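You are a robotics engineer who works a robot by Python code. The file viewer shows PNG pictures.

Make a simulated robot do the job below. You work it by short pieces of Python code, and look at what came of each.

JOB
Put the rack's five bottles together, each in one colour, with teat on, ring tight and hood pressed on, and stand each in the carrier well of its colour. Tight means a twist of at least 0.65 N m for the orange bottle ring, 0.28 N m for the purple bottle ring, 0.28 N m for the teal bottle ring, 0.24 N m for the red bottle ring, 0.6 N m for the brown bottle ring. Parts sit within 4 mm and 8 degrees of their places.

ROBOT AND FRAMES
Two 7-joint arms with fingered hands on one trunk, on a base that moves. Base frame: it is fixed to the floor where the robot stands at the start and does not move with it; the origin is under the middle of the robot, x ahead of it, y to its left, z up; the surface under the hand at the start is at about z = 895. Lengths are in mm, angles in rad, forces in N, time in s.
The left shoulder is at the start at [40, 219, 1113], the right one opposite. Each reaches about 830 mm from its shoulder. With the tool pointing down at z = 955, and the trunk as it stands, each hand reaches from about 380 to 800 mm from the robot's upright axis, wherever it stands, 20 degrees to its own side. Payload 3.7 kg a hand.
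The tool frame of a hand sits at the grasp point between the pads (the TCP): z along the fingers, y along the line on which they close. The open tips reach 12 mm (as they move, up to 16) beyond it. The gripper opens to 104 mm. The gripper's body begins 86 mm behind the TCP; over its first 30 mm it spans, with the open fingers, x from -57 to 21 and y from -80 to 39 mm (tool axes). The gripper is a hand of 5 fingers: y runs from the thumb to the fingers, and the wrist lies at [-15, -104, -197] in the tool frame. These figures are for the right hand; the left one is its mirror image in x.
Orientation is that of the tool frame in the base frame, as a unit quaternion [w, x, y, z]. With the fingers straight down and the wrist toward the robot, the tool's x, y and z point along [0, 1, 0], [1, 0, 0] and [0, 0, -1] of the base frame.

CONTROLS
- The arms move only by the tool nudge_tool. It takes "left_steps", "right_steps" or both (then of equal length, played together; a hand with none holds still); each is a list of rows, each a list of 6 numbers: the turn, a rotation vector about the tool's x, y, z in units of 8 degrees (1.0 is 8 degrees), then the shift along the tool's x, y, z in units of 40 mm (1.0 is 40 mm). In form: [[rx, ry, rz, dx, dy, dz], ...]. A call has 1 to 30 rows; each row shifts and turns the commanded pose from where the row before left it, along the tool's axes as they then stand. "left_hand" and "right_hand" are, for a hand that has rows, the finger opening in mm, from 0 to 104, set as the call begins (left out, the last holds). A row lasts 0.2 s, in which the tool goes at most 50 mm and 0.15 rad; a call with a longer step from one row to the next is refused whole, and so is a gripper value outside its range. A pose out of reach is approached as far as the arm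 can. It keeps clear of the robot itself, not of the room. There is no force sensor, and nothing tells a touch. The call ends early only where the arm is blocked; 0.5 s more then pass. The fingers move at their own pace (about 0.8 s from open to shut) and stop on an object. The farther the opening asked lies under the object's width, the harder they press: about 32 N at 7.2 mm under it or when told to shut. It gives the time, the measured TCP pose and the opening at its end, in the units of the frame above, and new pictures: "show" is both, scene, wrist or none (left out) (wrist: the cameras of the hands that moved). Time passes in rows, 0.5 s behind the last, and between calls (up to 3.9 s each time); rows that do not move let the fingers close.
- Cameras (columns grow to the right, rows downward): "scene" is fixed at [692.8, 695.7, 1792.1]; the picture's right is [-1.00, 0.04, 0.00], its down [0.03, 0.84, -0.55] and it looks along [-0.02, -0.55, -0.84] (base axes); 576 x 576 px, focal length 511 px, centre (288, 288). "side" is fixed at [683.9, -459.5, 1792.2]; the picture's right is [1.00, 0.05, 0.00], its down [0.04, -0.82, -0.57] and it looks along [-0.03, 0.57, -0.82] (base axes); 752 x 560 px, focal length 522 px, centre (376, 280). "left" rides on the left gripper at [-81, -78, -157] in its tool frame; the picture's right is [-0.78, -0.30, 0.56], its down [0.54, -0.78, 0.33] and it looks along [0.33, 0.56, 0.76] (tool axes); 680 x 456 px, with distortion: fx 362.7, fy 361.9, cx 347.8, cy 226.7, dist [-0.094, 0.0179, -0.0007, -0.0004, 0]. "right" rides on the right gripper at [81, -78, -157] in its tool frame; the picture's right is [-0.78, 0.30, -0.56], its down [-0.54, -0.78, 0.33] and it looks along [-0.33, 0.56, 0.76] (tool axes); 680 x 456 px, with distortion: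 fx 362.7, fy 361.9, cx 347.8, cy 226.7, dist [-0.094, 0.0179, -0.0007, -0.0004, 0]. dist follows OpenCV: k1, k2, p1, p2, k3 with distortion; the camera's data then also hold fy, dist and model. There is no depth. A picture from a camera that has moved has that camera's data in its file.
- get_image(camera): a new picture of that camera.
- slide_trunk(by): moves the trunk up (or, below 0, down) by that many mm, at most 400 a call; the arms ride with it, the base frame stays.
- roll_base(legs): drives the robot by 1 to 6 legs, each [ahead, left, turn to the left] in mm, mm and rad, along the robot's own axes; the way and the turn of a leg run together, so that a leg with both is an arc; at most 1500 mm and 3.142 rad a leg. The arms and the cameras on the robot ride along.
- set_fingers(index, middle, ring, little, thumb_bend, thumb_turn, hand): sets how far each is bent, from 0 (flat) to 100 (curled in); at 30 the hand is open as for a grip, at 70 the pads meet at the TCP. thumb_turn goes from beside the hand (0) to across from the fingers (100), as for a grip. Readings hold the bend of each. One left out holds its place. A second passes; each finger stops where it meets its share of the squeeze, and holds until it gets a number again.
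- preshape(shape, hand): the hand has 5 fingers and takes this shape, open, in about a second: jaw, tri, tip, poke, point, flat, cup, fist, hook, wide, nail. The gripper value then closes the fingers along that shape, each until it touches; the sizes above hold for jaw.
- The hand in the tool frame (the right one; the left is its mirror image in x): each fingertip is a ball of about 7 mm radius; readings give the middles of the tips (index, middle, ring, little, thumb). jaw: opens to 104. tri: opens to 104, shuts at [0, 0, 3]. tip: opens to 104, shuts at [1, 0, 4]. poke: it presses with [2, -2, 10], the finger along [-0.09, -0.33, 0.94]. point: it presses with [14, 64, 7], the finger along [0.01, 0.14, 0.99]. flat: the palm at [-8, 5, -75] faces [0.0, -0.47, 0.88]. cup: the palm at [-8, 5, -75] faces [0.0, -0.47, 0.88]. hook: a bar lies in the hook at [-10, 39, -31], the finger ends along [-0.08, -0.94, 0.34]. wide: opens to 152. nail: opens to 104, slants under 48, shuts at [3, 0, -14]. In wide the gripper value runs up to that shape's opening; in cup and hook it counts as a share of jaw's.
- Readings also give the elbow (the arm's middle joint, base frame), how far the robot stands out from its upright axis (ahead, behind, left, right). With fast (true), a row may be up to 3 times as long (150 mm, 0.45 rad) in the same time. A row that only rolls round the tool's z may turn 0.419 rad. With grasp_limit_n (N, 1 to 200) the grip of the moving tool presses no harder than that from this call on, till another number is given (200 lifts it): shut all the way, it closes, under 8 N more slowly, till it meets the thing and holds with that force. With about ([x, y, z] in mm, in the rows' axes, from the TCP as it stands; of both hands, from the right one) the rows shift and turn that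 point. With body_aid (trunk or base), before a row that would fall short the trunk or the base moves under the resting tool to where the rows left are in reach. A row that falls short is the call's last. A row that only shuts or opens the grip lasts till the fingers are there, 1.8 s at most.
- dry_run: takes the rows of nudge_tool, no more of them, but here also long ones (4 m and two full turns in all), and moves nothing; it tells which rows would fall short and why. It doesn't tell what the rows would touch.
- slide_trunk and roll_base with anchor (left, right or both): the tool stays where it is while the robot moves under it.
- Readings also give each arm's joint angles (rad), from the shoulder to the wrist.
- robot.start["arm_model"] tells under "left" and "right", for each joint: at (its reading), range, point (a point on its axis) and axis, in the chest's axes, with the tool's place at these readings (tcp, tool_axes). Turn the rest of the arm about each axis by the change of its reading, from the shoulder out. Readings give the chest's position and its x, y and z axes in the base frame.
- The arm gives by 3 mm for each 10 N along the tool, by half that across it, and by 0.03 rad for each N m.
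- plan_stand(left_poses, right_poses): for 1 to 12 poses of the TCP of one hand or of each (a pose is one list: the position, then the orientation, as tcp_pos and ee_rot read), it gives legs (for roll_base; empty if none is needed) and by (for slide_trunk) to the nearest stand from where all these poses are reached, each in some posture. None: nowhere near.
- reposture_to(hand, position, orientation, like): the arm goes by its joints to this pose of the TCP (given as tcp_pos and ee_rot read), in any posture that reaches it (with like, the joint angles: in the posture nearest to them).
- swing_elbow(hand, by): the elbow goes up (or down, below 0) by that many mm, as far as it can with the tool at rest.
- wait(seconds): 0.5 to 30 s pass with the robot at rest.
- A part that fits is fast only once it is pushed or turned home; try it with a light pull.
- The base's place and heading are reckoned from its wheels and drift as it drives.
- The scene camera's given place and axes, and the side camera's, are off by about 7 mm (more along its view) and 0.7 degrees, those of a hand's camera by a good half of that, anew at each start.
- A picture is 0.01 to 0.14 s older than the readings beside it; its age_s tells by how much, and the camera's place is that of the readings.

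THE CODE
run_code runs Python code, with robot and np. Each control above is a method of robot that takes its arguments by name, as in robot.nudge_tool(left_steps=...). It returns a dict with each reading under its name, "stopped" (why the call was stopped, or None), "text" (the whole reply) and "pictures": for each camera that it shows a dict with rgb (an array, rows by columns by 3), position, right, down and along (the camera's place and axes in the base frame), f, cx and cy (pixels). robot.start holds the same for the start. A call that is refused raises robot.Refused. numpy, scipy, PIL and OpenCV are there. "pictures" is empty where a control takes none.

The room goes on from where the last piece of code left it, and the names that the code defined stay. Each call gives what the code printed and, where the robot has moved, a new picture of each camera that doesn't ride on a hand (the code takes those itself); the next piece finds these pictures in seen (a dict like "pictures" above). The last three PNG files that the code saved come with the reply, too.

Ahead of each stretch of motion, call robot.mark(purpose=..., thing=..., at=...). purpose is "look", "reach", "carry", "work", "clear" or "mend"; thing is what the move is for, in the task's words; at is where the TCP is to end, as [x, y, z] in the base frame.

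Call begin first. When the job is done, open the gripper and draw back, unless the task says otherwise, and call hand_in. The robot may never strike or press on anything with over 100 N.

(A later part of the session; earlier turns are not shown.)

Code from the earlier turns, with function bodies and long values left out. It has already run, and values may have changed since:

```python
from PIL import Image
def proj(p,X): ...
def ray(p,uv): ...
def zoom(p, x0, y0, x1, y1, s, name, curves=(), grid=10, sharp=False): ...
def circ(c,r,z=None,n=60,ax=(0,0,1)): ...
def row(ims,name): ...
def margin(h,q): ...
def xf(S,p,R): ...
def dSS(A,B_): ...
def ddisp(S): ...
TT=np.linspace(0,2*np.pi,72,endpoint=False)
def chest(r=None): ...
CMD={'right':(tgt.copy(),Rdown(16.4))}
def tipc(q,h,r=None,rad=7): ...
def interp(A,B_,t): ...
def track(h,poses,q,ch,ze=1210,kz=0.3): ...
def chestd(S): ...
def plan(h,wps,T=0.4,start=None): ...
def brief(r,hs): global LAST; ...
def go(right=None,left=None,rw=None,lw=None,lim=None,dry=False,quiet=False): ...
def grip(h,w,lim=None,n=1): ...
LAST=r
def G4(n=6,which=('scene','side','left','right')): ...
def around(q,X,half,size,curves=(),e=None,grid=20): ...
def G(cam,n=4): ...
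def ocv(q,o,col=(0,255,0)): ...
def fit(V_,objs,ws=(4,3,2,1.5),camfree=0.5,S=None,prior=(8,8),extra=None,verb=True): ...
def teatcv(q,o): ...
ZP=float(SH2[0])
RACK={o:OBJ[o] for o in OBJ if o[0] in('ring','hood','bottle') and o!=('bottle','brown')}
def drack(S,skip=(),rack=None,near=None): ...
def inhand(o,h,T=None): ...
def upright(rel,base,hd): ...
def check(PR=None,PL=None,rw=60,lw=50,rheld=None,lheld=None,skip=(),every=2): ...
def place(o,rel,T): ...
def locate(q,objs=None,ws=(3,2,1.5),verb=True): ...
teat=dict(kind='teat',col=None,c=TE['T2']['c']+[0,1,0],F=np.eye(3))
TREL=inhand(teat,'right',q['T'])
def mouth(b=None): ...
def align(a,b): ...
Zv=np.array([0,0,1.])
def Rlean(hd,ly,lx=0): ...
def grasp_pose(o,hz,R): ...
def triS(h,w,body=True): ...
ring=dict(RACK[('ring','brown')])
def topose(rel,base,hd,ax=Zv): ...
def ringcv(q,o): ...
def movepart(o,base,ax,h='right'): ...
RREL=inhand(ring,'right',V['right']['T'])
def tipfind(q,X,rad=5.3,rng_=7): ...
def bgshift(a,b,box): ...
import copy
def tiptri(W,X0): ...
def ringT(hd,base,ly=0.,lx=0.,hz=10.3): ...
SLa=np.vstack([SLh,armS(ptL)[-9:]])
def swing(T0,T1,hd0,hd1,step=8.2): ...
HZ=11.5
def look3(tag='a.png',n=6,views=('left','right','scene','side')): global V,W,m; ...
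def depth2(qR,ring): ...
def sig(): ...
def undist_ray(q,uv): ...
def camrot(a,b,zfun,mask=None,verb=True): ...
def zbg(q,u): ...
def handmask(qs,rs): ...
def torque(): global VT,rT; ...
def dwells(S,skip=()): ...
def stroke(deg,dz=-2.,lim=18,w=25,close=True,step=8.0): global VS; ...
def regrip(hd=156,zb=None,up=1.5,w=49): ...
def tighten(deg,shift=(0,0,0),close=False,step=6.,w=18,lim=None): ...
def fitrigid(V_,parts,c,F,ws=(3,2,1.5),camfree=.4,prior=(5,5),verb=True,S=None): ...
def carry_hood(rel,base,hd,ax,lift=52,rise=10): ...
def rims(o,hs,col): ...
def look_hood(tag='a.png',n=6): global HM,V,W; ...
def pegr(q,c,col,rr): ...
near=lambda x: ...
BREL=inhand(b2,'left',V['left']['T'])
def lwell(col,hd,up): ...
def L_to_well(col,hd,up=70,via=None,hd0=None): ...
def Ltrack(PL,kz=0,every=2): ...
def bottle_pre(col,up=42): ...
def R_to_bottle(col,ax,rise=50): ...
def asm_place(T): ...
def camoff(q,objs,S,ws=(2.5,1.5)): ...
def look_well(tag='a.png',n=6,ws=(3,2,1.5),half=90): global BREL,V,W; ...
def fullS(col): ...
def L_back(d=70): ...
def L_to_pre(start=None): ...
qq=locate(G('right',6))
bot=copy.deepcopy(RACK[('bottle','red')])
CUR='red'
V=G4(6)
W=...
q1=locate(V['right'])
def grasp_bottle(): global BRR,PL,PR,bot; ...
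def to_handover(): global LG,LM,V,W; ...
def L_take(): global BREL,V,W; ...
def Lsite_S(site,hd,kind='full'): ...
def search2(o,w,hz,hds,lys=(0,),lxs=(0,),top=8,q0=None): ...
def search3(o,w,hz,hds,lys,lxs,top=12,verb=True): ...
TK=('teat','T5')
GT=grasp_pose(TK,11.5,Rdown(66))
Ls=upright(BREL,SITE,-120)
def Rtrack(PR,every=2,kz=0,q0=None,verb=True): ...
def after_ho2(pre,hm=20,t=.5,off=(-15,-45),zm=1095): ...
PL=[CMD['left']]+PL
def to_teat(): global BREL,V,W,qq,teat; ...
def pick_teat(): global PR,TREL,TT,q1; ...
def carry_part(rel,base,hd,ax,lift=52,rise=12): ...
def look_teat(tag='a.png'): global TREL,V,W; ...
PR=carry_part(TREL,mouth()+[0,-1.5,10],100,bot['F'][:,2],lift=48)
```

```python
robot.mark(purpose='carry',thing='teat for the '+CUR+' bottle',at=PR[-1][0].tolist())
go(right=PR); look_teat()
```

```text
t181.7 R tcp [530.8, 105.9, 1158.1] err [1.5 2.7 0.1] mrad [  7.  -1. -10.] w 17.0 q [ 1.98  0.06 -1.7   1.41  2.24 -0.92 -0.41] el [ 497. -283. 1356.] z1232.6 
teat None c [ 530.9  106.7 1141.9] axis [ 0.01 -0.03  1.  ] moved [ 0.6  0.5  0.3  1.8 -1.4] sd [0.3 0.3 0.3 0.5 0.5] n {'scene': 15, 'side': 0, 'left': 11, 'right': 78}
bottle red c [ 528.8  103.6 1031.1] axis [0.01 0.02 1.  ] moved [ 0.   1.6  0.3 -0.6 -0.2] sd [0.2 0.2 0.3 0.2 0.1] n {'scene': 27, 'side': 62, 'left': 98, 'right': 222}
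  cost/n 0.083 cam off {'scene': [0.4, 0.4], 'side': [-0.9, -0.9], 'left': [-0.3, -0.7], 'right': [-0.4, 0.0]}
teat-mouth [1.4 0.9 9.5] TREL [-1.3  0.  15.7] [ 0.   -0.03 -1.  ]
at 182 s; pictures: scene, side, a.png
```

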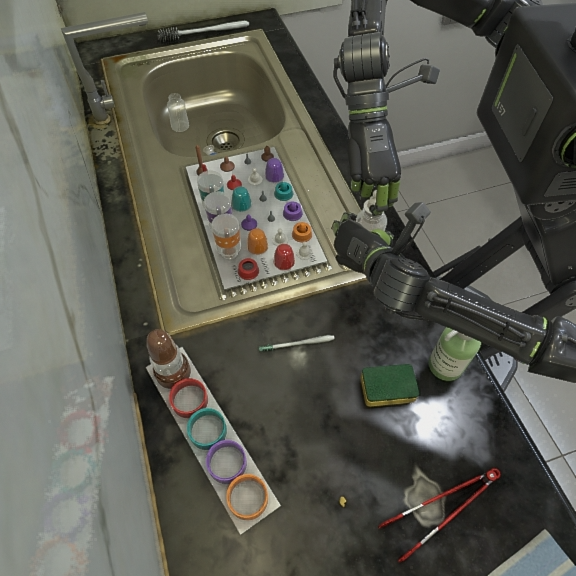

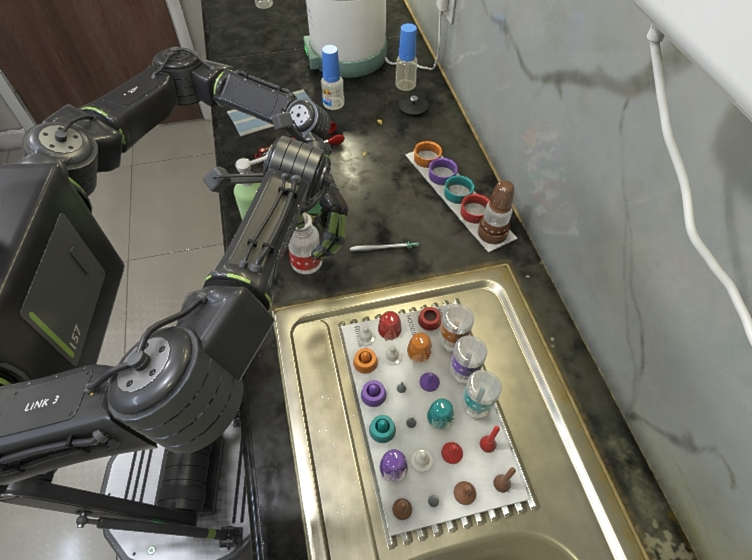

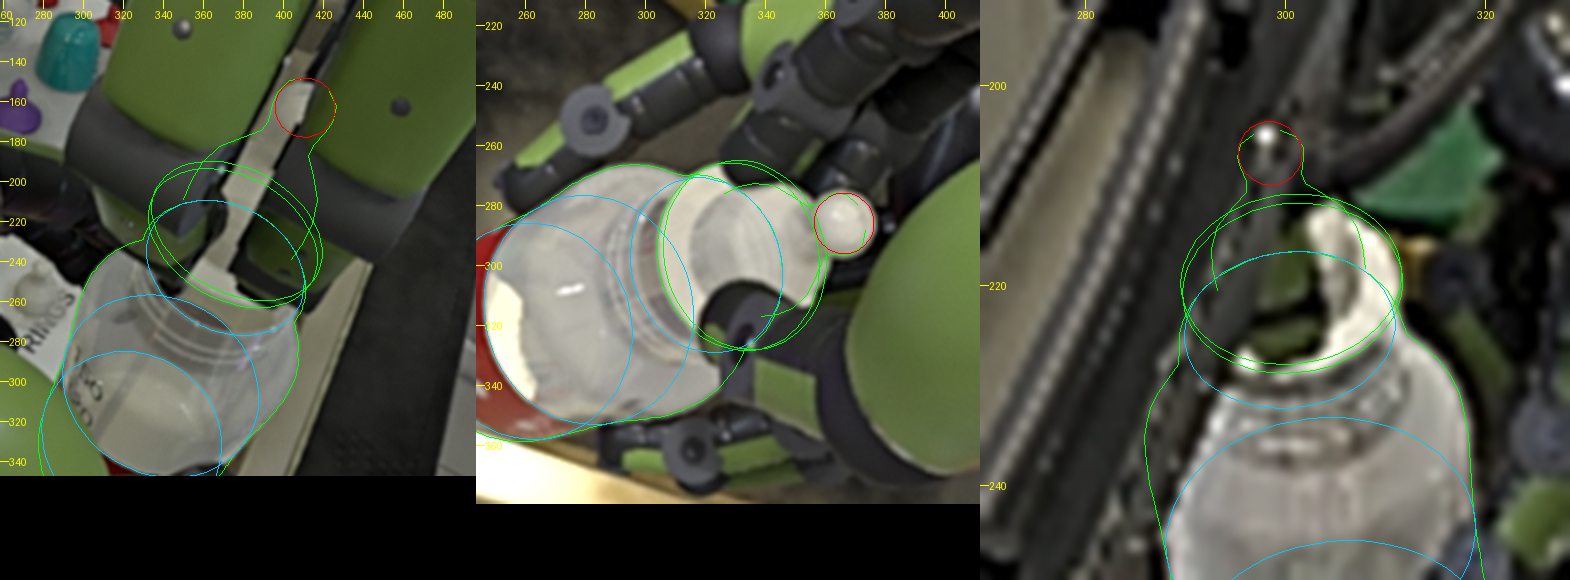

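```python
def set_teat(gap=0.):
    a=bot['F'][:,2]; at=teat['F'][:,2]; T=movepart(teat,mouth()+a*gap,at+(a-at)*.5)
    robot.mark(purpose='carry',thing='teat for the '+CUR+' bottle',at=T[0].tolist())
    go(right=plan('right',[(T[0]+a*4,T[1],20),(T[0],T[1],12)],T=.2)); look_teat()
set_teat(0.2)
```

```text
t182.9 R tcp [526.7, 104.0, 1149.0] err [-1.2  1.3  0.2] mrad [ 1.  1. -6.] w 17.1 q [ 1.98  0.05 -1.72  1.41  2.23 -0.93 -0.4 ] el [ 498. -281. 1354.] z1232.6 
teat None c [ 528.8  105.2 1133.5] axis [-0.   -0.01  1.  ] moved [ 0.2  0.4  0.5  0.2 -1.1] sd [0.3 0.3 0.3 0.5 0.5] n {'scene': 12, 'side': 0, 'left': 7, 'right': 71}
bottle red c [ 529.4  103.6 1029.4] axis [0.   0.02 1.  ] moved [ 0.4 -0.  -1.7 -0.1 -0.2] sd [0.2 0.2 0.4 0.2 0.2] n {'scene': 20, 'side': 63, 'left': 73, 'right': 202}
  cost/n 0.07 cam off {'scene': [0.0, 0.4], 'side': [-0.6, -0.4], 'left': [0.0, -0.5], 'right': [-0.1, -0.1]}
teat-mouth [-0.9 -0.6  2.8] TREL [-1.9  0.6 15.1] [ 0.02 -0.04 -1.  ]
at 183 s; pictures: scene, side, a.png
```

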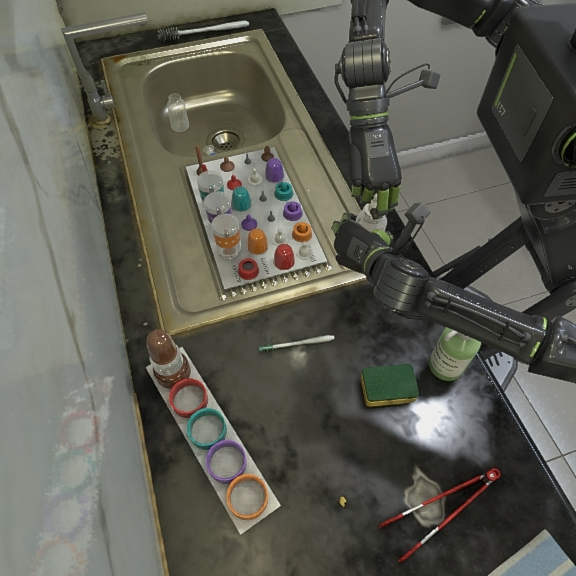

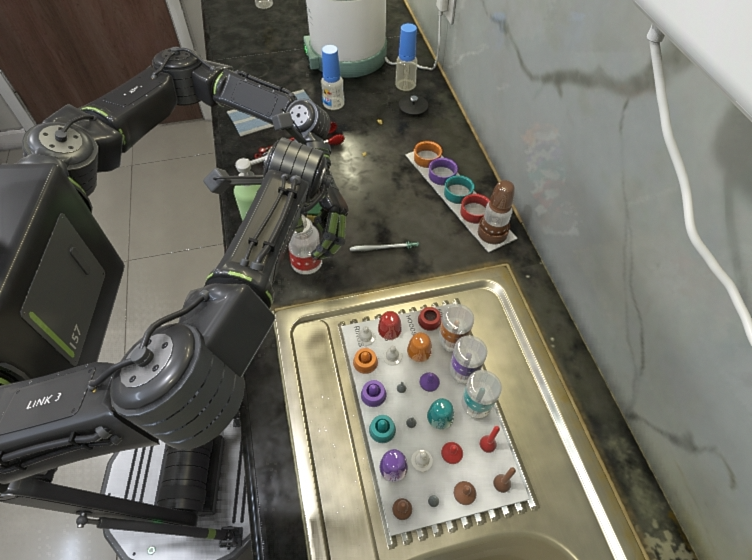

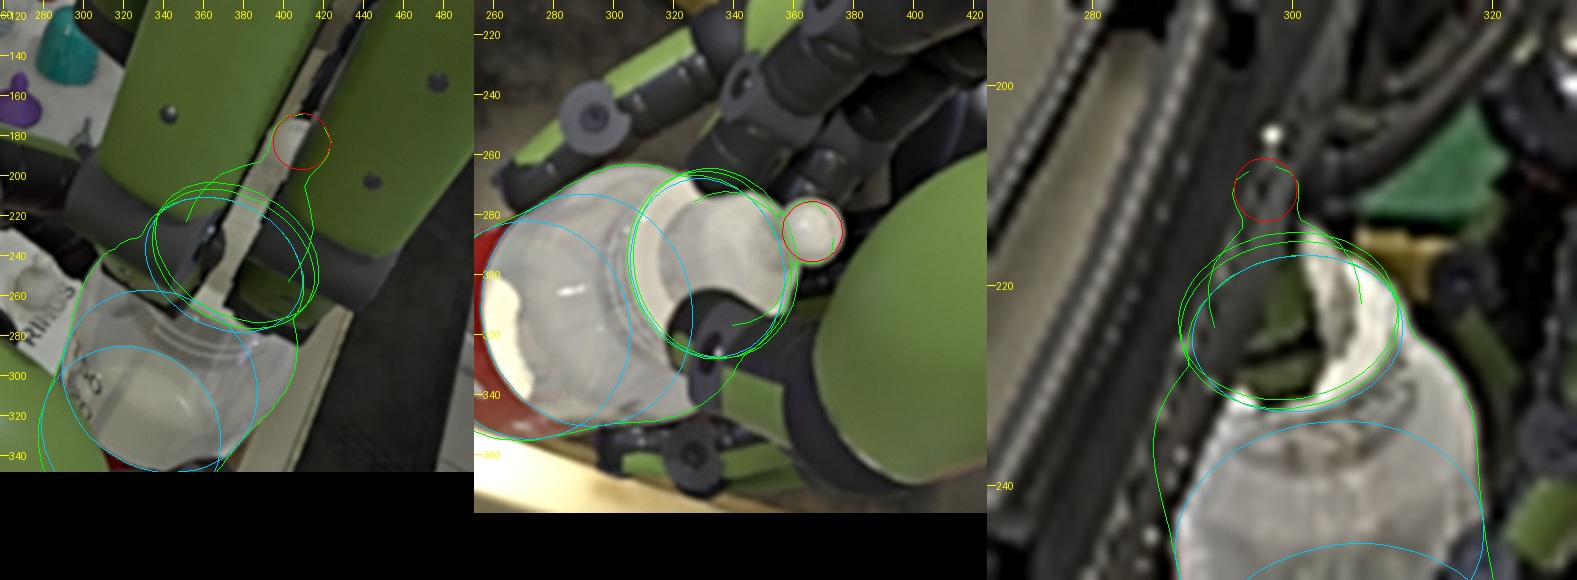

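```python
HIST=[V]; brief(LAST,['left'])
p,R=CMD['right']; tgt=p+[.6,.3,-2.6]
robot.mark(purpose='carry',thing='teat for the '+CUR+' bottle',at=tgt.tolist())
go(right=plan('right',[(tgt,R,10)],T=.2)); brief(LAST,['left']); TREL=(np.array([-.8,-.3,15.7]),TREL[1]); look_teat(); HIST.append(V)
print('L bg',bgshift(HIST[0]['left'],V['left'],(0,0,200,140)),'bottle in L',bgshift(HIST[0]['left'],V['left'],(290,290,380,350)),'teat in R',bgshift(HIST[0]['right'],V['right'],(340,270,380,305)),'bottle in R',bgshift(HIST[0]['right'],V['right'],(240,265,300,345)))
row([zoom(v['right'],280,250,390,345,7,None,[],grid=20) for v in HIST[-2:]],'b.png')
```

```text
t182.9 L tcp [529.0, 106.4, 1078.9] err [-1.3  0.8 -0.4] mrad [-1. -1. -3.] w 41.9 q [ 1.14  1.21 -1.18  1.85  2.33 -0.96  0.02] el [ 252.  426. 1182.] z1232.6 
t184.0 R tcp [528.8, 104.0, 1147.1] err [0.3 1.  0.9] mrad [ 3.  3. -6.] w 16.1 q [ 1.97  0.05 -1.72  1.41  2.23 -0.93 -0.4 ] el [ 498. -285. 1353.] z1232.6 
t184.0 L tcp [528.7, 105.9, 1078.8] err [-1.6  0.3 -0.5] mrad [-1. -1. -3.] w 41.8 q [ 1.14  1.21 -1.18  1.85  2.32 -0.96  0.03] el [ 252.  426. 1182.] z1232.6 
teat None c [ 529.3  105.  1132.3] axis [-0.03 -0.02  1.  ] moved [ 0.5  0.5  1.3 -0.5 -1.3] sd [0.3 0.3 0.3 0.5 0.4] n {'scene': 11, 'side': 0, 'left': 5, 'right': 71}
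bottle red c [ 528.9  103.6 1028.9] axis [-0.    0.01  1.  ] moved [-0.7 -0.5 -0.5  0.5 -0.5] sd [0.2 0.2 0.4 0.2 0.2] n {'scene': 18, 'side': 60, 'left': 76, 'right': 206}
  cost/n 0.069 cam off {'scene': [0.5, 0.4], 'side': [-1.0, -0.3], 'left': [-0.3, -0.5], 'right': [-0.2, 0.4]}
teat-mouth [0.4 0.3 2.1] TREL [-1.8  0.1 14.4] [ 0.04 -0.04 -1.  ]
L bg [-0.57 -0.11  1.  ] bottle in L [-0.24 -0.06  0.99] teat in R [-0.12 -1.16  1.  ] bottle in R [-0.8  -1.22  0.98]
at 184 s; pictures: scene, side, a.png, b.png
```

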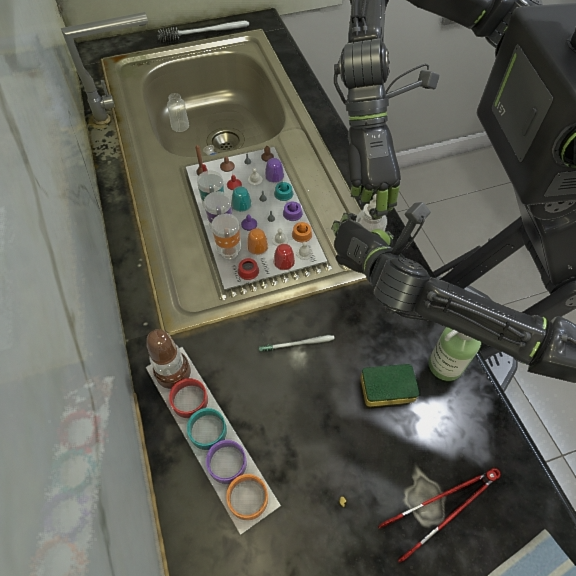

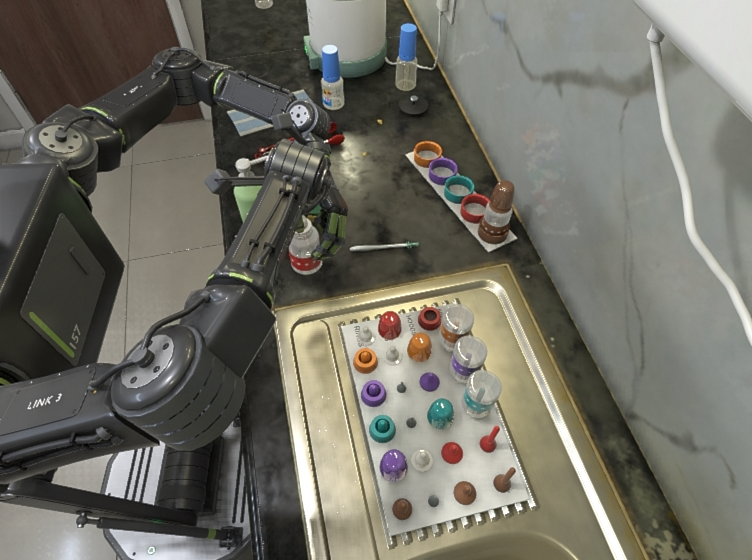

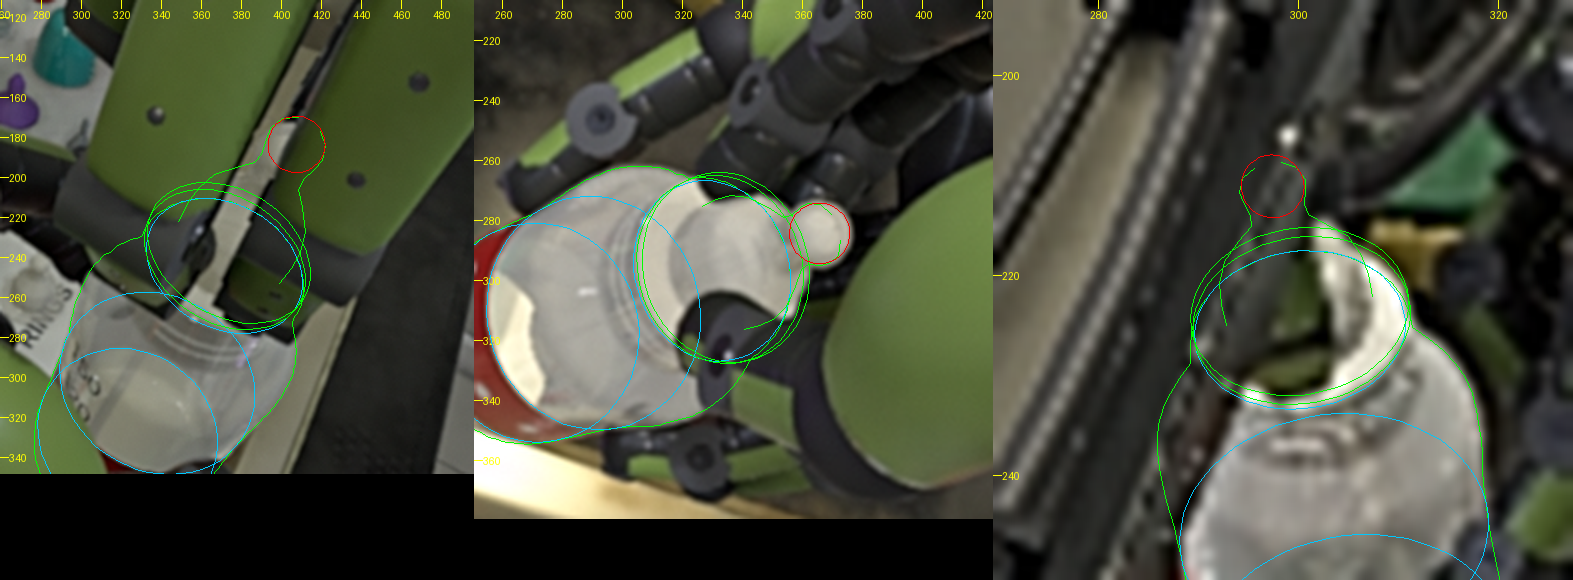

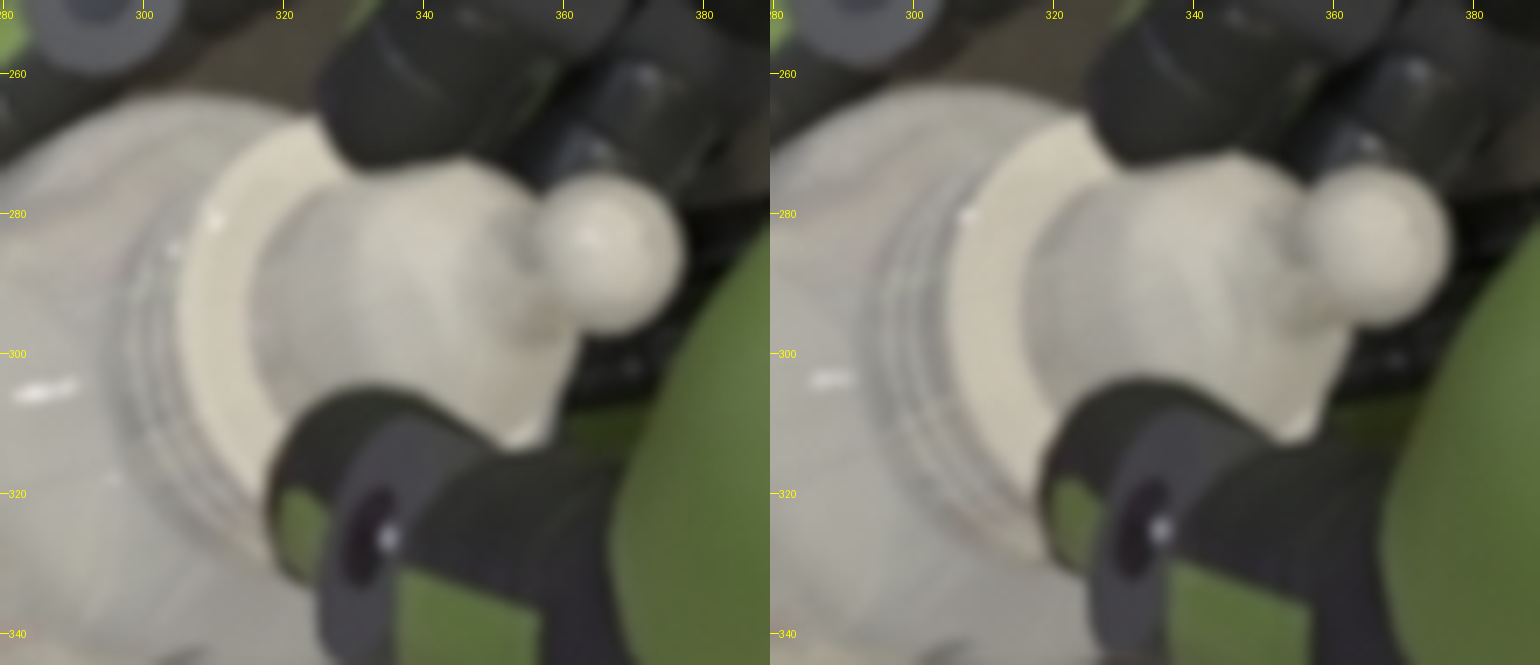

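```python
RK=('ring','red'); GR=grasp_pose(RK,13.3,Rlean(71,-17,3)); pre=(GR[0]+[0,0,45],GR[1])
def site_to_rack2(pre,rise=44,via=(0,0),zc=None,t=.55,hi=60):
    p,R=CMD['right']; up=(p+[0,0,rise],R); m_=interp(up,pre,t)
    return [CMD['right']]*2+plan('right',[(up[0],R,100),(np.r_[m_[0][:2]+via,zc or up[0][2]-10],m_[1],210),(pre[0]+[0,0,hi],pre[1],210),(pre[0],pre[1],120)])
for via,zc in (((0,0),None),((0,-50),None),((0,-80),1150),((-10,-100),1120)):
    PR=site_to_rack2(pre,via=via,zc=zc); print(via,Rtrack(PR,verb=False)[:4]); check(PR,None,rw=47,lw=54,lheld=('full',BREL),skip=[RK])
```

```text
(0, 0) (np.float64(0.0820544396512719), np.float64(0.26609735998005923), np.float64(4.0264750960919707e-08), array([ 1.65, -0.14, -2.08,  0.79,  1.91, -0.61, -0.34]))
17 rows
  R-L [2, 2, 3, 4, 10, 13, 27, 44, 67, 79, 92, 75, 66, 56, 46, 42, 40]
  R-rack [222, 222, 227, 239, 251, 249, 237, 221, 190, 153, 115, 76, 42, 22, 20, 16, 11]
  L-rack 141  disp 56  chest 118  mgR 27  mgL 54  ikerr 0
  end R [ 1.65 -0.14 -2.08  0.79  1.91 -0.61 -0.34] [ 511. -221. 1247.] L [ 1.14  1.2  -1.18  1.83  2.32 -0.96  0.02] [ 256.  424. 1184.]
(0, -50) (np.float64(0.11171342771953185), np.float64(0.2683978889561959), np.float64(5.433188367799267e-08), array([ 1.64, -0.13, -2.07,  0.79,  1.89, -0.62, -0.34]))
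17 rows
  R-L [2, 2, 3, 4, 8, 8, 32, 60, 79, 86, 94, 87, 71, 57, 46, 42, 40]
  R-rack [222, 222, 227, 239, 251, 248, 237, 220, 188, 152, 115, 79, 43, 22, 20, 16, 11]
  L-rack 141  disp 56  chest 118  mgR 27  mgL 54  ikerr 0
  end R [ 1.64 -0.13 -2.07  0.79  1.89 -0.62 -0.34] [ 511. -222. 1246.] L [ 1.14  1.2  -1.18  1.83  2.32 -0.96  0.02] [ 256.  424. 1184.]
(0, -80) (np.float64(0.14630510184160217), np.float64(0.26972179087330583), np.float64(6.472834384877158e-08), array([ 1.64, -0.13, -2.07,  0.79,  1.88, -0.62, -0.34]))
17 rows
  R-L [2, 2, 3, 5, 7, 1, 22, 50, 71, 82, 89, 94, 73, 58, 47, 42, 40]
  R-rack [222, 222, 227, 240, 250, 243, 225, 204, 176, 141, 106, 74, 43, 22, 20, 16, 11]
  L-rack 141  disp 56  chest 118  mgR 27  mgL 54  ikerr 0
  end R [ 1.64 -0.13 -2.07  0.79  1.88 -0.62 -0.34] [ 511. -222. 1245.] L [ 1.14  1.2  -1.18  1.83  2.32 -0.96  0.02] [ 256.  424. 1184.]
(-10, -100) (np.float64(0.16701489143747283), np.float64(0.2706941315301476), np.float64(6.817741800808131e-08), array([ 1.64, -0.13, -2.06,  0.79,  1.88, -0.62, -0.34]))
18 rows
  R-L [2, 2, 3, 4, 7, -4, 6, 34, 53, 72, 78, 86, 88, 71, 56, 46, 42, 40]
  R-rack [222, 222, 227, 239, 250, 242, 221, 198, 175, 151, 118, 87, 61, 37, 21, 20, 16, 11]
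  L-rack 141  disp 56  chest 118  mgR 27  mgL 54  ikerr 0
  end R [ 1.64 -0.13 -2.06  0.79  1.88 -0.62 -0.34] [ 511. -222. 1244.] L [ 1.14  1.2  -1.18  1.83  2.32 -0.96  0.02] [ 256.  424. 1184.]
at 184 s; pictures: none, as the robot has not moved
```

```python
PR=site_to_rack2(pre,rise=50)
def to_ring(w=47):
    global V,W,qq,ring,BREL,TIP
    robot.mark(purpose='reach',thing=CUR+' bottle ring',at=GR[0].tolist())
    go(right=PR,rw=w); brief(LAST,['left'])
    V=G4(8); qq=locate(V['right']); ring=copy.deepcopy(RACK[RK]); ring['prior']=(2,.5); fit({'right':qq},[ring],ws=(2,1.5),camfree=.1)
    bot['prior']=(2,2); bot['hr']=(0,92); teat['c']=mouth()+[0,0,1.]; teat['F']=bot['F'].copy(); teat['prior']=(2,1.)
    W=fit({k:V[k] for k in('left','scene','side')},[bot,teat],camfree=.4); BREL=inhand(bot,'left',V['left']['T']); print('teat-mouth',(teat['c']-mouth()).round(1))
    row([around(qq,ring['c']+[0,0,25],90,600,ringcv(qq,ring)+tipc(qq,'right'),e=1.0)]+[around(W[k],mouth()+[0,0,5],45,600,ocv(W[k],bot)+teatcv(W[k],teat),e=1.2) for k in('left','side')],'a.png')
to_ring()
row([around(W['left'],mouth()+[0,0,5],35,800,[],e=1.5),Image.fromarray(qq['rgb'])],'b.png')
```

```text
t188.6 R tcp [762.9, 73.1, 966.6] err [-0.2  2.6 -0.7] mrad [ 4.  0. -3.] w 47.8 q [ 1.48 -0.08 -1.66  0.81  1.44 -0.8  -0.29] el [ 512. -236. 1203.] z1231.1 
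t188.6 L tcp [528.0, 106.1, 1078.5] err [-2.3  0.5 -0.8] mrad [-2.  0. -3.] w 41.9 q [ 1.14  1.21 -1.18  1.85  2.33 -0.96  0.03] el [ 252.  426. 1182.] z1231.1 
locate n 741 cost/n 0.045 true-read [ 0.7 -0.8  1. ] true-cmd [0.2 2.6 0.2] mrad [ 2.3 -2.8 -2.3]
ring red c [763.9  69.4 904.8] axis [-0.01 -0.    1.  ] moved [-0.1  0.1 -0.4  0.  -0.5] sd [0.3 0.1 0.4 0.3 0.4] n {'right': 205}
  cost/n 0.072 cam off {'right': [0.0, 0.0]}
bottle red c [ 528.5  102.4 1029.3] axis [0.01 0.04 1.  ] moved [ 0.4  0.1  0.3 -1.   1.3] sd [0.3 0.3 0.4 0.7 0.3] n {'left': 110, 'scene': 18, 'side': 101}
teat None c [ 530.2  104.7 1128.9] axis [0.02 0.02 1.  ] moved [ 1.7  0.2 -2.3 -0.3  1.1] sd [0.3 0.4 0.4 0.5 0.2] n {'left': 147, 'scene': 43, 'side': 45}
  cost/n 0.113 cam off {'left': [-0.0, -0.5], 'scene': [0.0, 0.9], 'side': [-0.8, 0.6]}
teat-mouth [ 0.2 -1.3 -1.6]
at 189 s; pictures: scene, side, a.png, b.png
```

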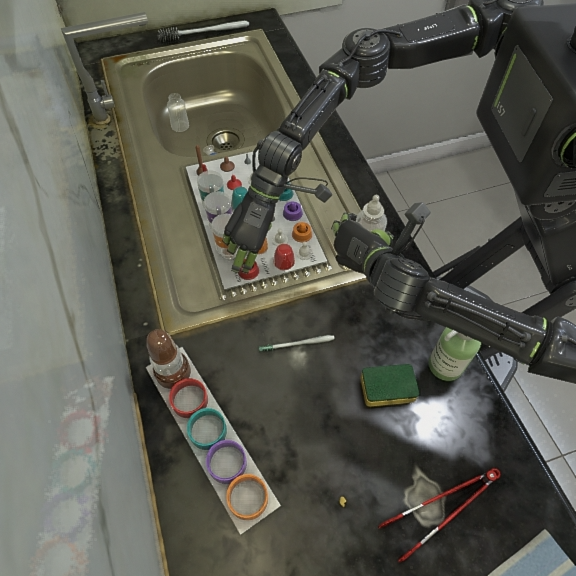

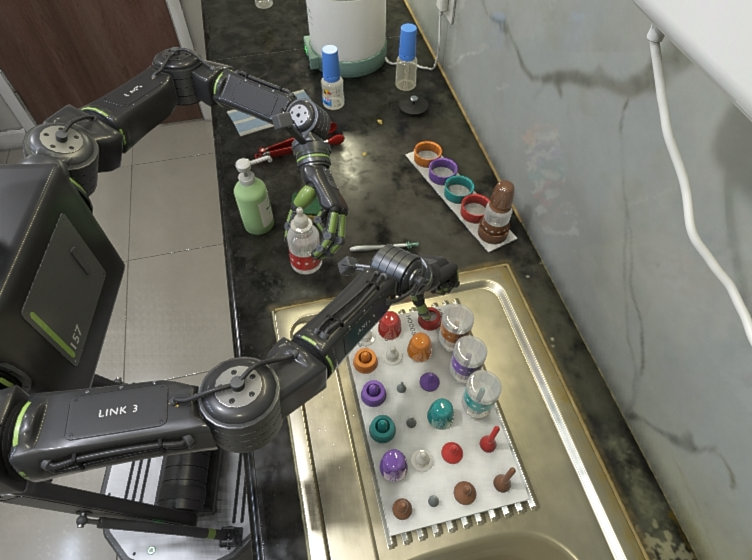

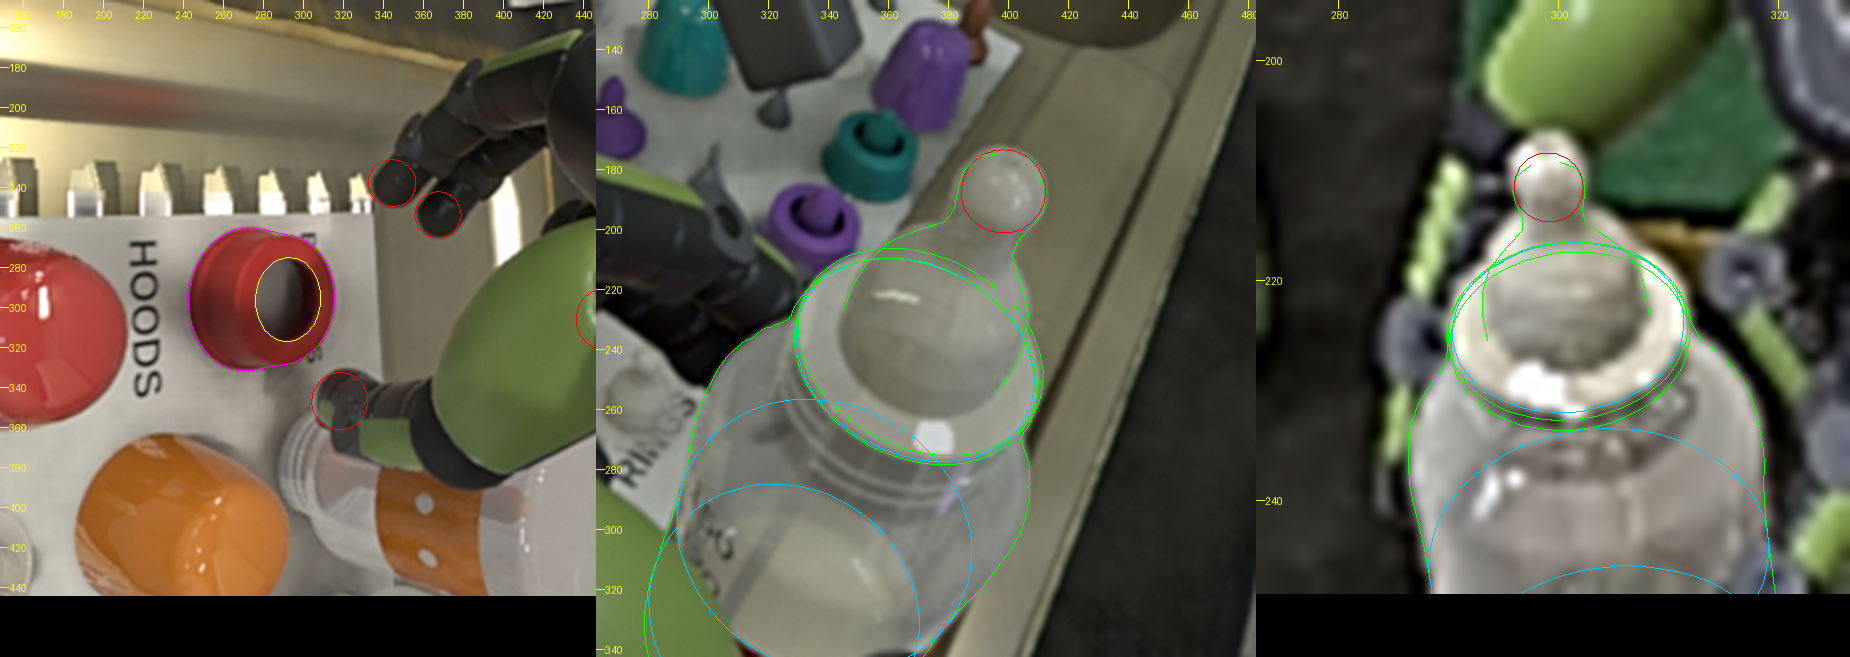

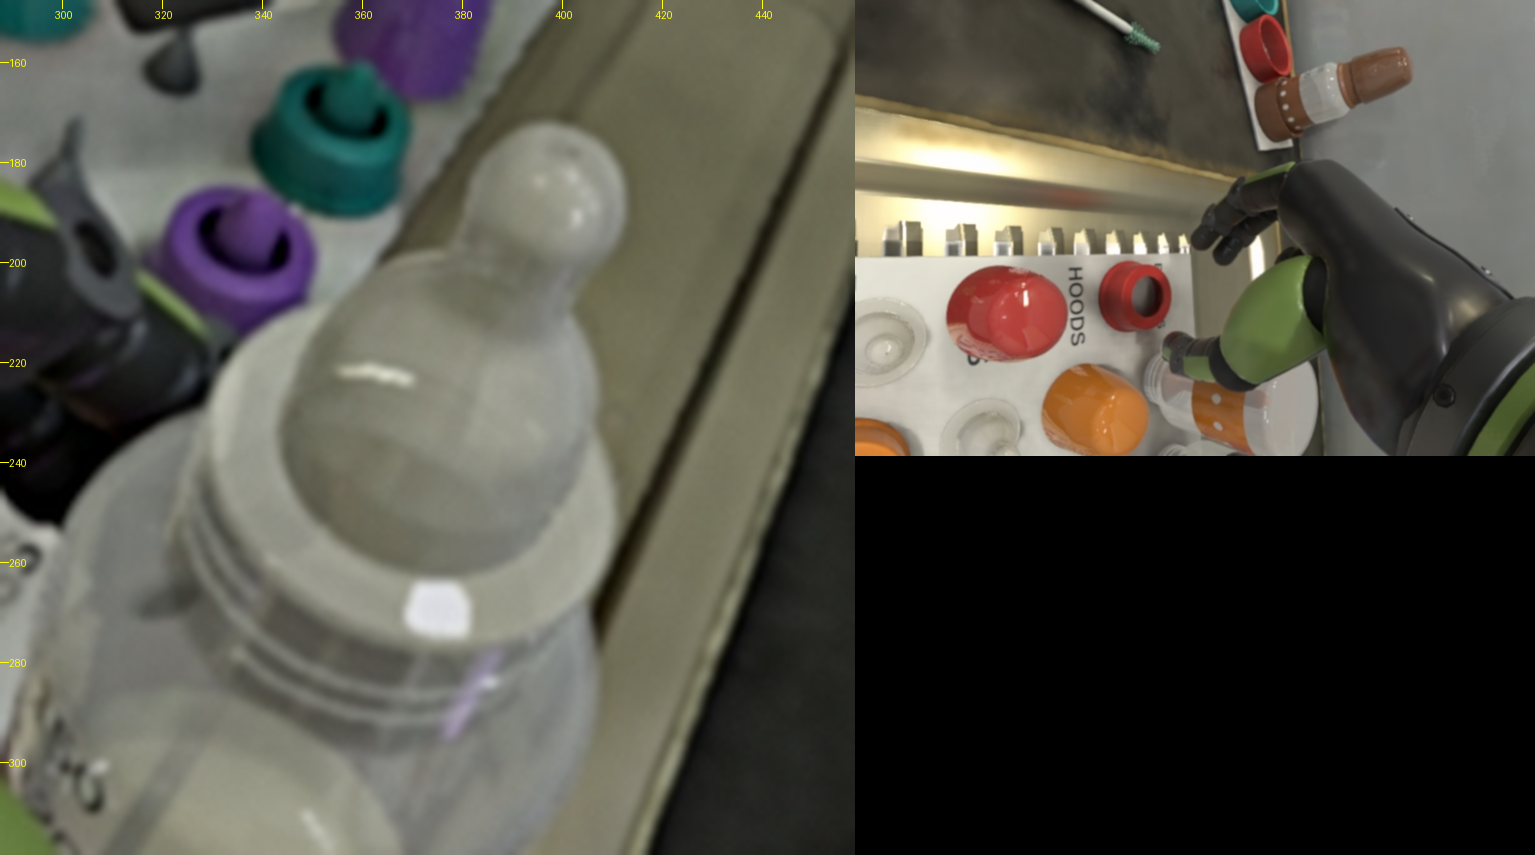

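```python
def tiptriN(W,X0,ks,rng=dict(left=10,right=10,side=4,scene=4)):
    A=np.zeros((3,3));b=np.zeros(3);uvs={}
    for k in ks:
        uv=tipfind(W[k],X0,rad=5.6,rng_=rng[k]); uvs[k]=uv; d=ray(W[k],uv); d=d/np.linalg.norm(d); w=(W[k]['f']/np.linalg.norm(X0-W[k]['position'])/(.8 if k in('left','right') else .35))**2; M=w*(np.eye(3)-np.outer(d,d)); A+=M; b+=M@W[k]['position']
    X=np.linalg.solve(A,b); return X,{k:(proj(W[k],X)[0]-uvs[k]).round(1).tolist() for k in ks}
bot['prior']=(2,2); W=fit({k:V[k] for k in('left','scene','side')},[bot],camfree=.4); print('mouth',mouth())
X,e=tiptriN(W,mouth()+bot['F'][:,2]*35,('left','side','scene')); print(X,e,'in bottle frame',align(Zv,bot['F'][:,2]).T@(X-mouth()))
dxy=(qq['T'][0]-CMD['right'][0])*[1,1,0]; tgt=GR[0]-dxy*.9
for dz in (45,30,20,10,0):
    S=xf(triS('right',47),GR[0]+[0,0,dz],GR[1]); print(dz,drack(S,[RK],near=ring['c']),(S[:,2]-S[:,3]).min()-ZP)
print(LAST['right_fingertips'])
```

```text
bottle red c [ 528.3  103.  1029.4] axis [0.02 0.04 1.  ] moved [-0.1  0.6  0.2  0.1  0.1] sd [0.3 0.3 0.4 0.7 0.2] n {'left': 109, 'scene': 18, 'side': 102}
  cost/n 0.064 cam off {'left': [-0.3, -0.4], 'scene': [0.3, 0.3], 'side': [-0.9, -0.1]}
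mouth [ 530.    106.55 1130.65]
[ 530.41  107.59 1163.1 ] {'left': [0.4, -0.6], 'side': [0.0, 0.1], 'scene': [0.1, 0.7]} in bottle frame [-0.14 -0.1  32.47]
45 (np.float64(11.348985221049876), ('bottle', 'orange')) 46.88471511428395
30 (np.float64(5.31118116710126), ('bottle', 'orange')) 31.88471511428395
20 (np.float64(5.31118116710126), ('bottle', 'orange')) 21.88471511428395
10 (np.float64(5.31118116710126), ('bottle', 'orange')) 11.88471511428395
0 (np.float64(5.31118116710126), ('bottle', 'orange')) 1.8847151142839493
[[8.7, 31.2, 3.9], [-9.2, 31.2, 3.9], [-25.4, -6.7, -55.9], [-35.9, -8.3, -62.0], [0.3, -32.5, 3.1]]
at 189 s; pictures: none, as the robot has not moved
```

```python
def pick_ring(k=.9):
    global q1,RREL
    p,R=CMD['right']; dxy=(qq['T'][0]-p)*[1,1,0]; tgt=GR[0]-dxy*k+(ring['c']-RACK[RK]['c'])*[.6,.6,0]
    robot.mark(purpose='reach',thing=CUR+' bottle ring',at=tgt.tolist())
    go(right=plan('right',[(np.r_[tgt[:2],p[2]-10],R,45),(tgt,R,50)]))
    grip('right',25,18)
    q1=locate(G('right',6),objs=[o for k_,o in RACK.items() if k_[0]!='teat' and k_!=RK]); ring['prior']=(2,2); fit({'right':q1},[ring],ws=(2.5,1.5),camfree=.1); RREL=inhand(ring,'right',q1['T']); print('RREL',RREL[0].round(1),RREL[1][:,2].round(3))
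    row([around(q1,ring['c']+[0,0,15],70,700,ringcv(q1,ring)+tipc(q1,'right'),e=1.),Image.fromarray(q1['rgb'])],'a.png'); RACK.pop(RK)
pick_ring()
```

```text
t190.4 R tcp [764.9, 69.7, 920.2] err [ 2.   1.6 -2.1] mrad [ 4.  0. -3.] w 47.8 q [ 1.4  -0.1  -1.67  0.75  1.4  -0.74 -0.32] el [ 507. -233. 1177.] z1231.1 
t191.3 R tcp [763.5, 69.8, 921.3] err [ 0.6  1.7 -1. ] mrad [ 5. -0. -5.] w 37.0 q [ 1.4  -0.1  -1.67  0.75  1.4  -0.74 -0.32] el [ 507. -233. 1177.] z1231.1 
   tips [9.4, 26.4, 4.2] [-9.5, 26.1, 4.3] [-0.3, -24.9, 2.7] [55.0, 56.0, 96.0, 97.0, 56.0, 100.0]
locate n 403 cost/n 0.05 true-read [ 0.4 -0.6  0.6] true-cmd [ 0.6  2.2 -0.8] mrad [ 1.3 -5.1 -2.5]
ring red c [764.1  69.9 905.3] axis [0.   0.01 1.  ] moved [ 0.2  0.6  0.5 -0.5  0.6] sd [0.4 0.2 0.4 0.4 0.4] n {'right': 179}
  cost/n 0.076 cam off {'right': [-0.0, 0.0]}
RREL [ 4.2  0.6 15.6] [-0.29 -0.04 -0.95]
at 191 s; pictures: scene, side, a.png
```

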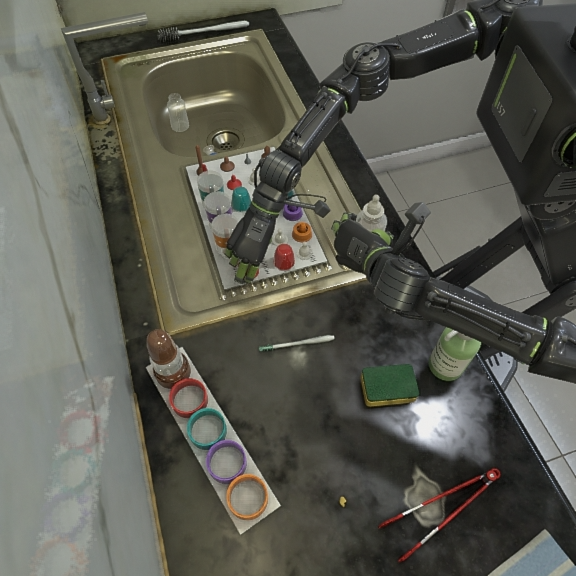

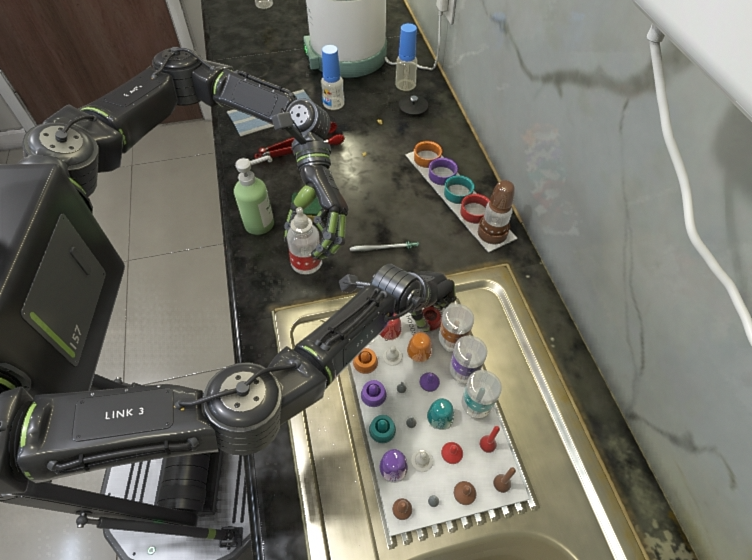

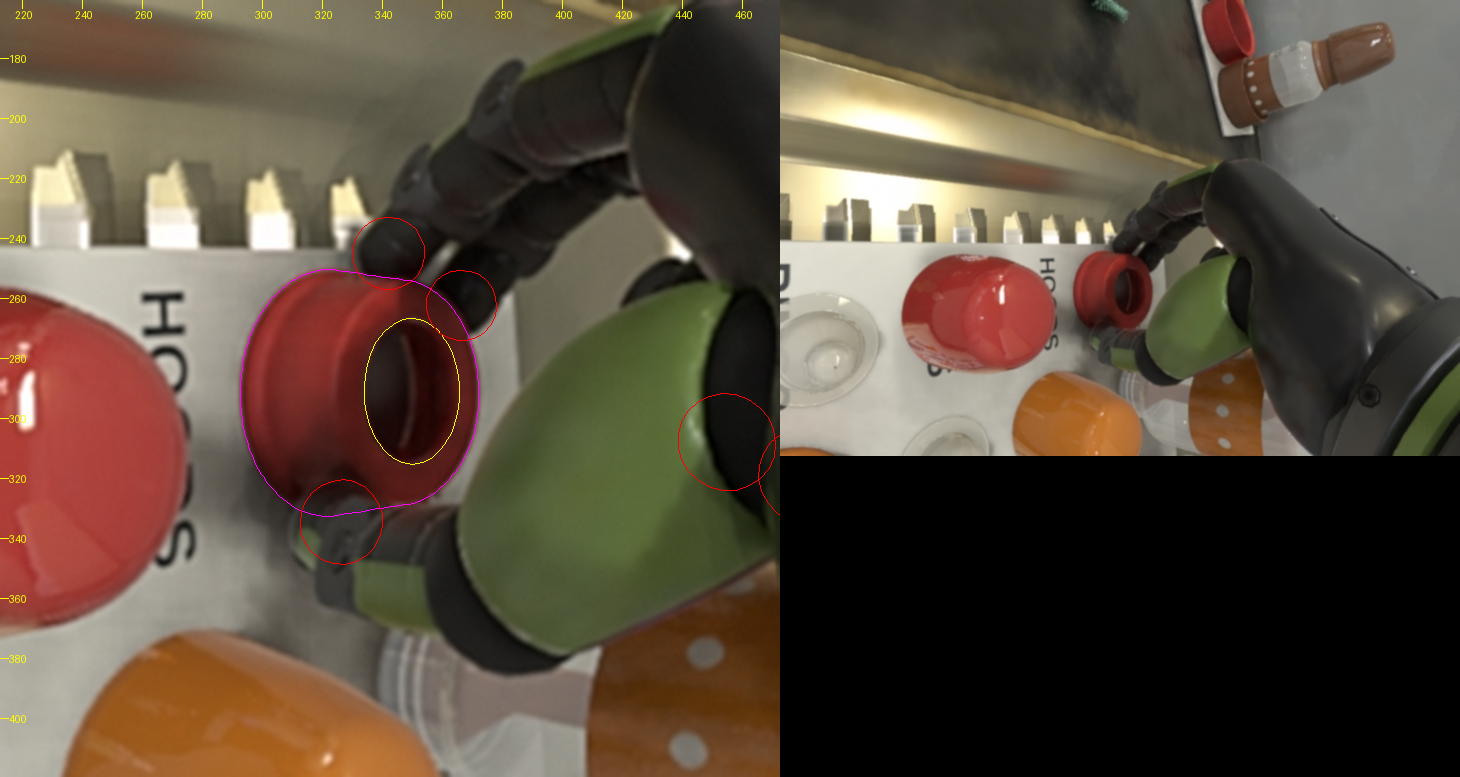

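```python
for site,hd in (((522,35,1030),-145),((522,35,1060),-145),((522,35,1085),-145),((500,35,1060),-145),((500,50,1060),-145),((490,20,1060),-150)):
    S,q_,el,e=Lsite_S(np.array(site,float),hd,'bottle'); out=[]
    qr=np.array([1.74,0.01,-1.48,1.16,2.33,-1.62,-1.39])
    for h_ in (156,163,140,120,100,85,70):
        T=ringT(h_,np.array(site)+[0,0,87],0,0,HZ); Q,er,pt=track('right',[T]*2,qr,chest(),kz=0); qr=Q[-1]; out.append(f"{h_}:{margin('right',qr)*100:.0f}"+('!' if er>1 else ''))
    print(site,hd,'L q',q_.round(2),'el',el.round(),'disp',round(ddisp(S)),'mgL',round(margin('left',q_)*100),'chest',round(chestd(S[:110])),'R',' '.join(out),pt[3].round())
f_=q1['f32'].astype(np.float32); 
for rr_ in (18.5,19.,19.5,20.): 
    uv=proj(q1,circ(ring['c'],rr_,ax=ring['F'][:,2])); k=np.argmax(uv[:,0]); print(rr_,uv[k].round(1))
print(f_[288:293,342:356,0].mean(0).round(),f_[288:293,342:356,1].mean(0).round())
```

```text
(522, 35, 1030) -145 L q [ 1.24  0.86 -1.21  1.66  2.3  -1.24 -0.09] el [ 349.  374. 1165.] disp 34 mgL 56 chest -8 R 156:39 163:30 140:52 120:63 100:70 85:70 70:63 [ 466. -348. 1412.]
(522, 35, 1060) -145 L q [ 1.29  0.86 -1.19  1.67  2.32 -1.27 -0.04] el [ 352.  374. 1177.] disp 47 mgL 54 chest -8 R 156:34 163:25 140:50 120:59 100:69 85:71 70:67 [ 460. -353. 1420.]
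(522, 35, 1085) -145 L q [ 1.33  0.86 -1.17  1.67  2.34 -1.3   0.01] el [ 356.  374. 1186.] disp 55 mgL 52 chest -8 R 156:29 163:20 140:49 120:55 100:65 85:70 70:68 [ 454. -355. 1427.]
(500, 35, 1060) -145 L q [ 1.27  0.92 -1.19  1.77  2.32 -1.24 -0.01] el [ 338.  385. 1177.] disp 52 mgL 54 chest -8 R 156:39 163:30 140:52 120:59 100:70 85:68 70:60 [ 450. -351. 1432.]
(500, 50, 1060) -145 L q [ 1.27  0.95 -1.18  1.75  2.34 -1.27 -0.04] el [ 330.  390. 1178.] disp 54 mgL 52 chest -8 R 156:37 163:30 140:48 120:59 100:65 85:66 70:62 [ 450. -335. 1436.]
(490, 20, 1060) -150 L q [ 1.28  0.86 -1.2   1.76  2.33 -1.27 -0.03] el [ 352.  374. 1175.] disp 45 mgL 53 chest -8 R 156:42 163:33 140:52 120:59 100:72 85:61 70:54 [ 446. -367. 1434.]
18.5 [346.  291.5]
19.0 [346.5 291.5]
19.5 [347.1 291.5]
20.0 [347.6 291.5]
[38. 36. 34. 32. 30. 29. 32. 43. 51. 50. 44. 42. 41. 38.] [27. 25. 22. 19. 17. 15. 17. 24. 29. 24. 15. 11. 11.  9.]
at 191 s; pictures: none, as the robot has not moved
```

```python
SITE2=np.array([505.,38,1055]); HL2=-145
def plan_ring(hd=160,lift=50,pre_rows=3):
    global PR,PL,Ls,SLa
    Ls=upright(BREL,SITE2,HL2); m2=SITE2+[0,0,101.3]
    PL=[CMD['left']]*pre_rows+plan('left',[(Ls[0],Ls[1],60,.3)],T=.6); PR=carry_part(RREL,m2+[0,-1.5,46],hd,Zv,lift=lift,rise=14)
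    print(Rtrack(PR,verb=False)); check(PR,PL,rw=42,lw=54,rheld=('ring',RREL),lheld=('full',BREL))
    SLa=Lsite_S(SITE2,HL2,'bottle')[0][:-10]; out=[]; qr=Rtrack(PR,verb=False)[3]
    for h_ in range(170,59,-10):
        T=topose(RREL,m2-[0,0,12],h_); Q,er,pt=track('right',[T]*2,qr,chest(),kz=0); qr=Q[-1]; out.append(f"{h_}:{dSS(xf(triS('right',42),*T),SLa):.0f}/m{margin('right',qr)*100:.0f}"+('!' if er>1 else ''))
    print(' '.join(out))
plan_ring(160,lift=85)
print([ (p.round().tolist()) for p,_ in PR])
```

```text
(np.float64(0.1139825157195391), np.float64(0.30543), np.float64(3.6983545662672977e-08), array([ 1.71,  0.1 , -1.14,  1.37,  2.17, -1.61, -1.34]), array([ 519.89, -294.05, 1284.8 ]), np.float64(-0.735))
18 rows
  R-L [42, 41, 41, 43, 51, 69, 83, 77, 63, 51, 44, 33, 23, 20, 17, 4, -5, -8]
  R-rack [3, 3, 4, 14, 16, 32, 67, 104, 142, 179, 212, 237, 251, 262, 271, 276, 276, 276]
  L-rack 140  disp 50  chest 131  mgR 31  mgL 54  ikerr 0
  end R [ 1.71  0.1  -1.14  1.37  2.17 -1.61 -1.34] [ 520. -294. 1285.] L [ 1.27  0.91 -1.19  1.74  2.32 -1.24 -0.03] [ 339.  384. 1176.]
170:5/m36 160:7/m47 150:9/m59 140:11/m63 130:15/m67 120:19/m69 110:16/m66 100:13/m61 90:10/m58 80:8/m56 70:6/m56 60:4/m54
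[[763.0, 68.0, 925.0], [763.0, 68.0, 935.0], [763.0, 68.0, 954.0], [763.0, 68.0, 979.0], [758.0, 68.0, 1008.0], [746.0, 66.0, 1042.0], [727.0, 64.0, 1079.0], [707.0, 61.0, 1114.0], [685.0, 58.0, 1146.0], [661.0, 55.0, 1176.0], [637.0, 52.0, 1200.0], [614.0, 50.0, 1214.0], [590.0, 47.0, 1220.0], [566.0, 44.0, 1226.0], [543.0, 41.0, 1229.0], [523.0, 38.0, 1226.0], [510.0, 37.0, 1221.0], [505.0, 36.0, 1218.0]]
at 191 s; pictures: none, as the robot has not moved
```

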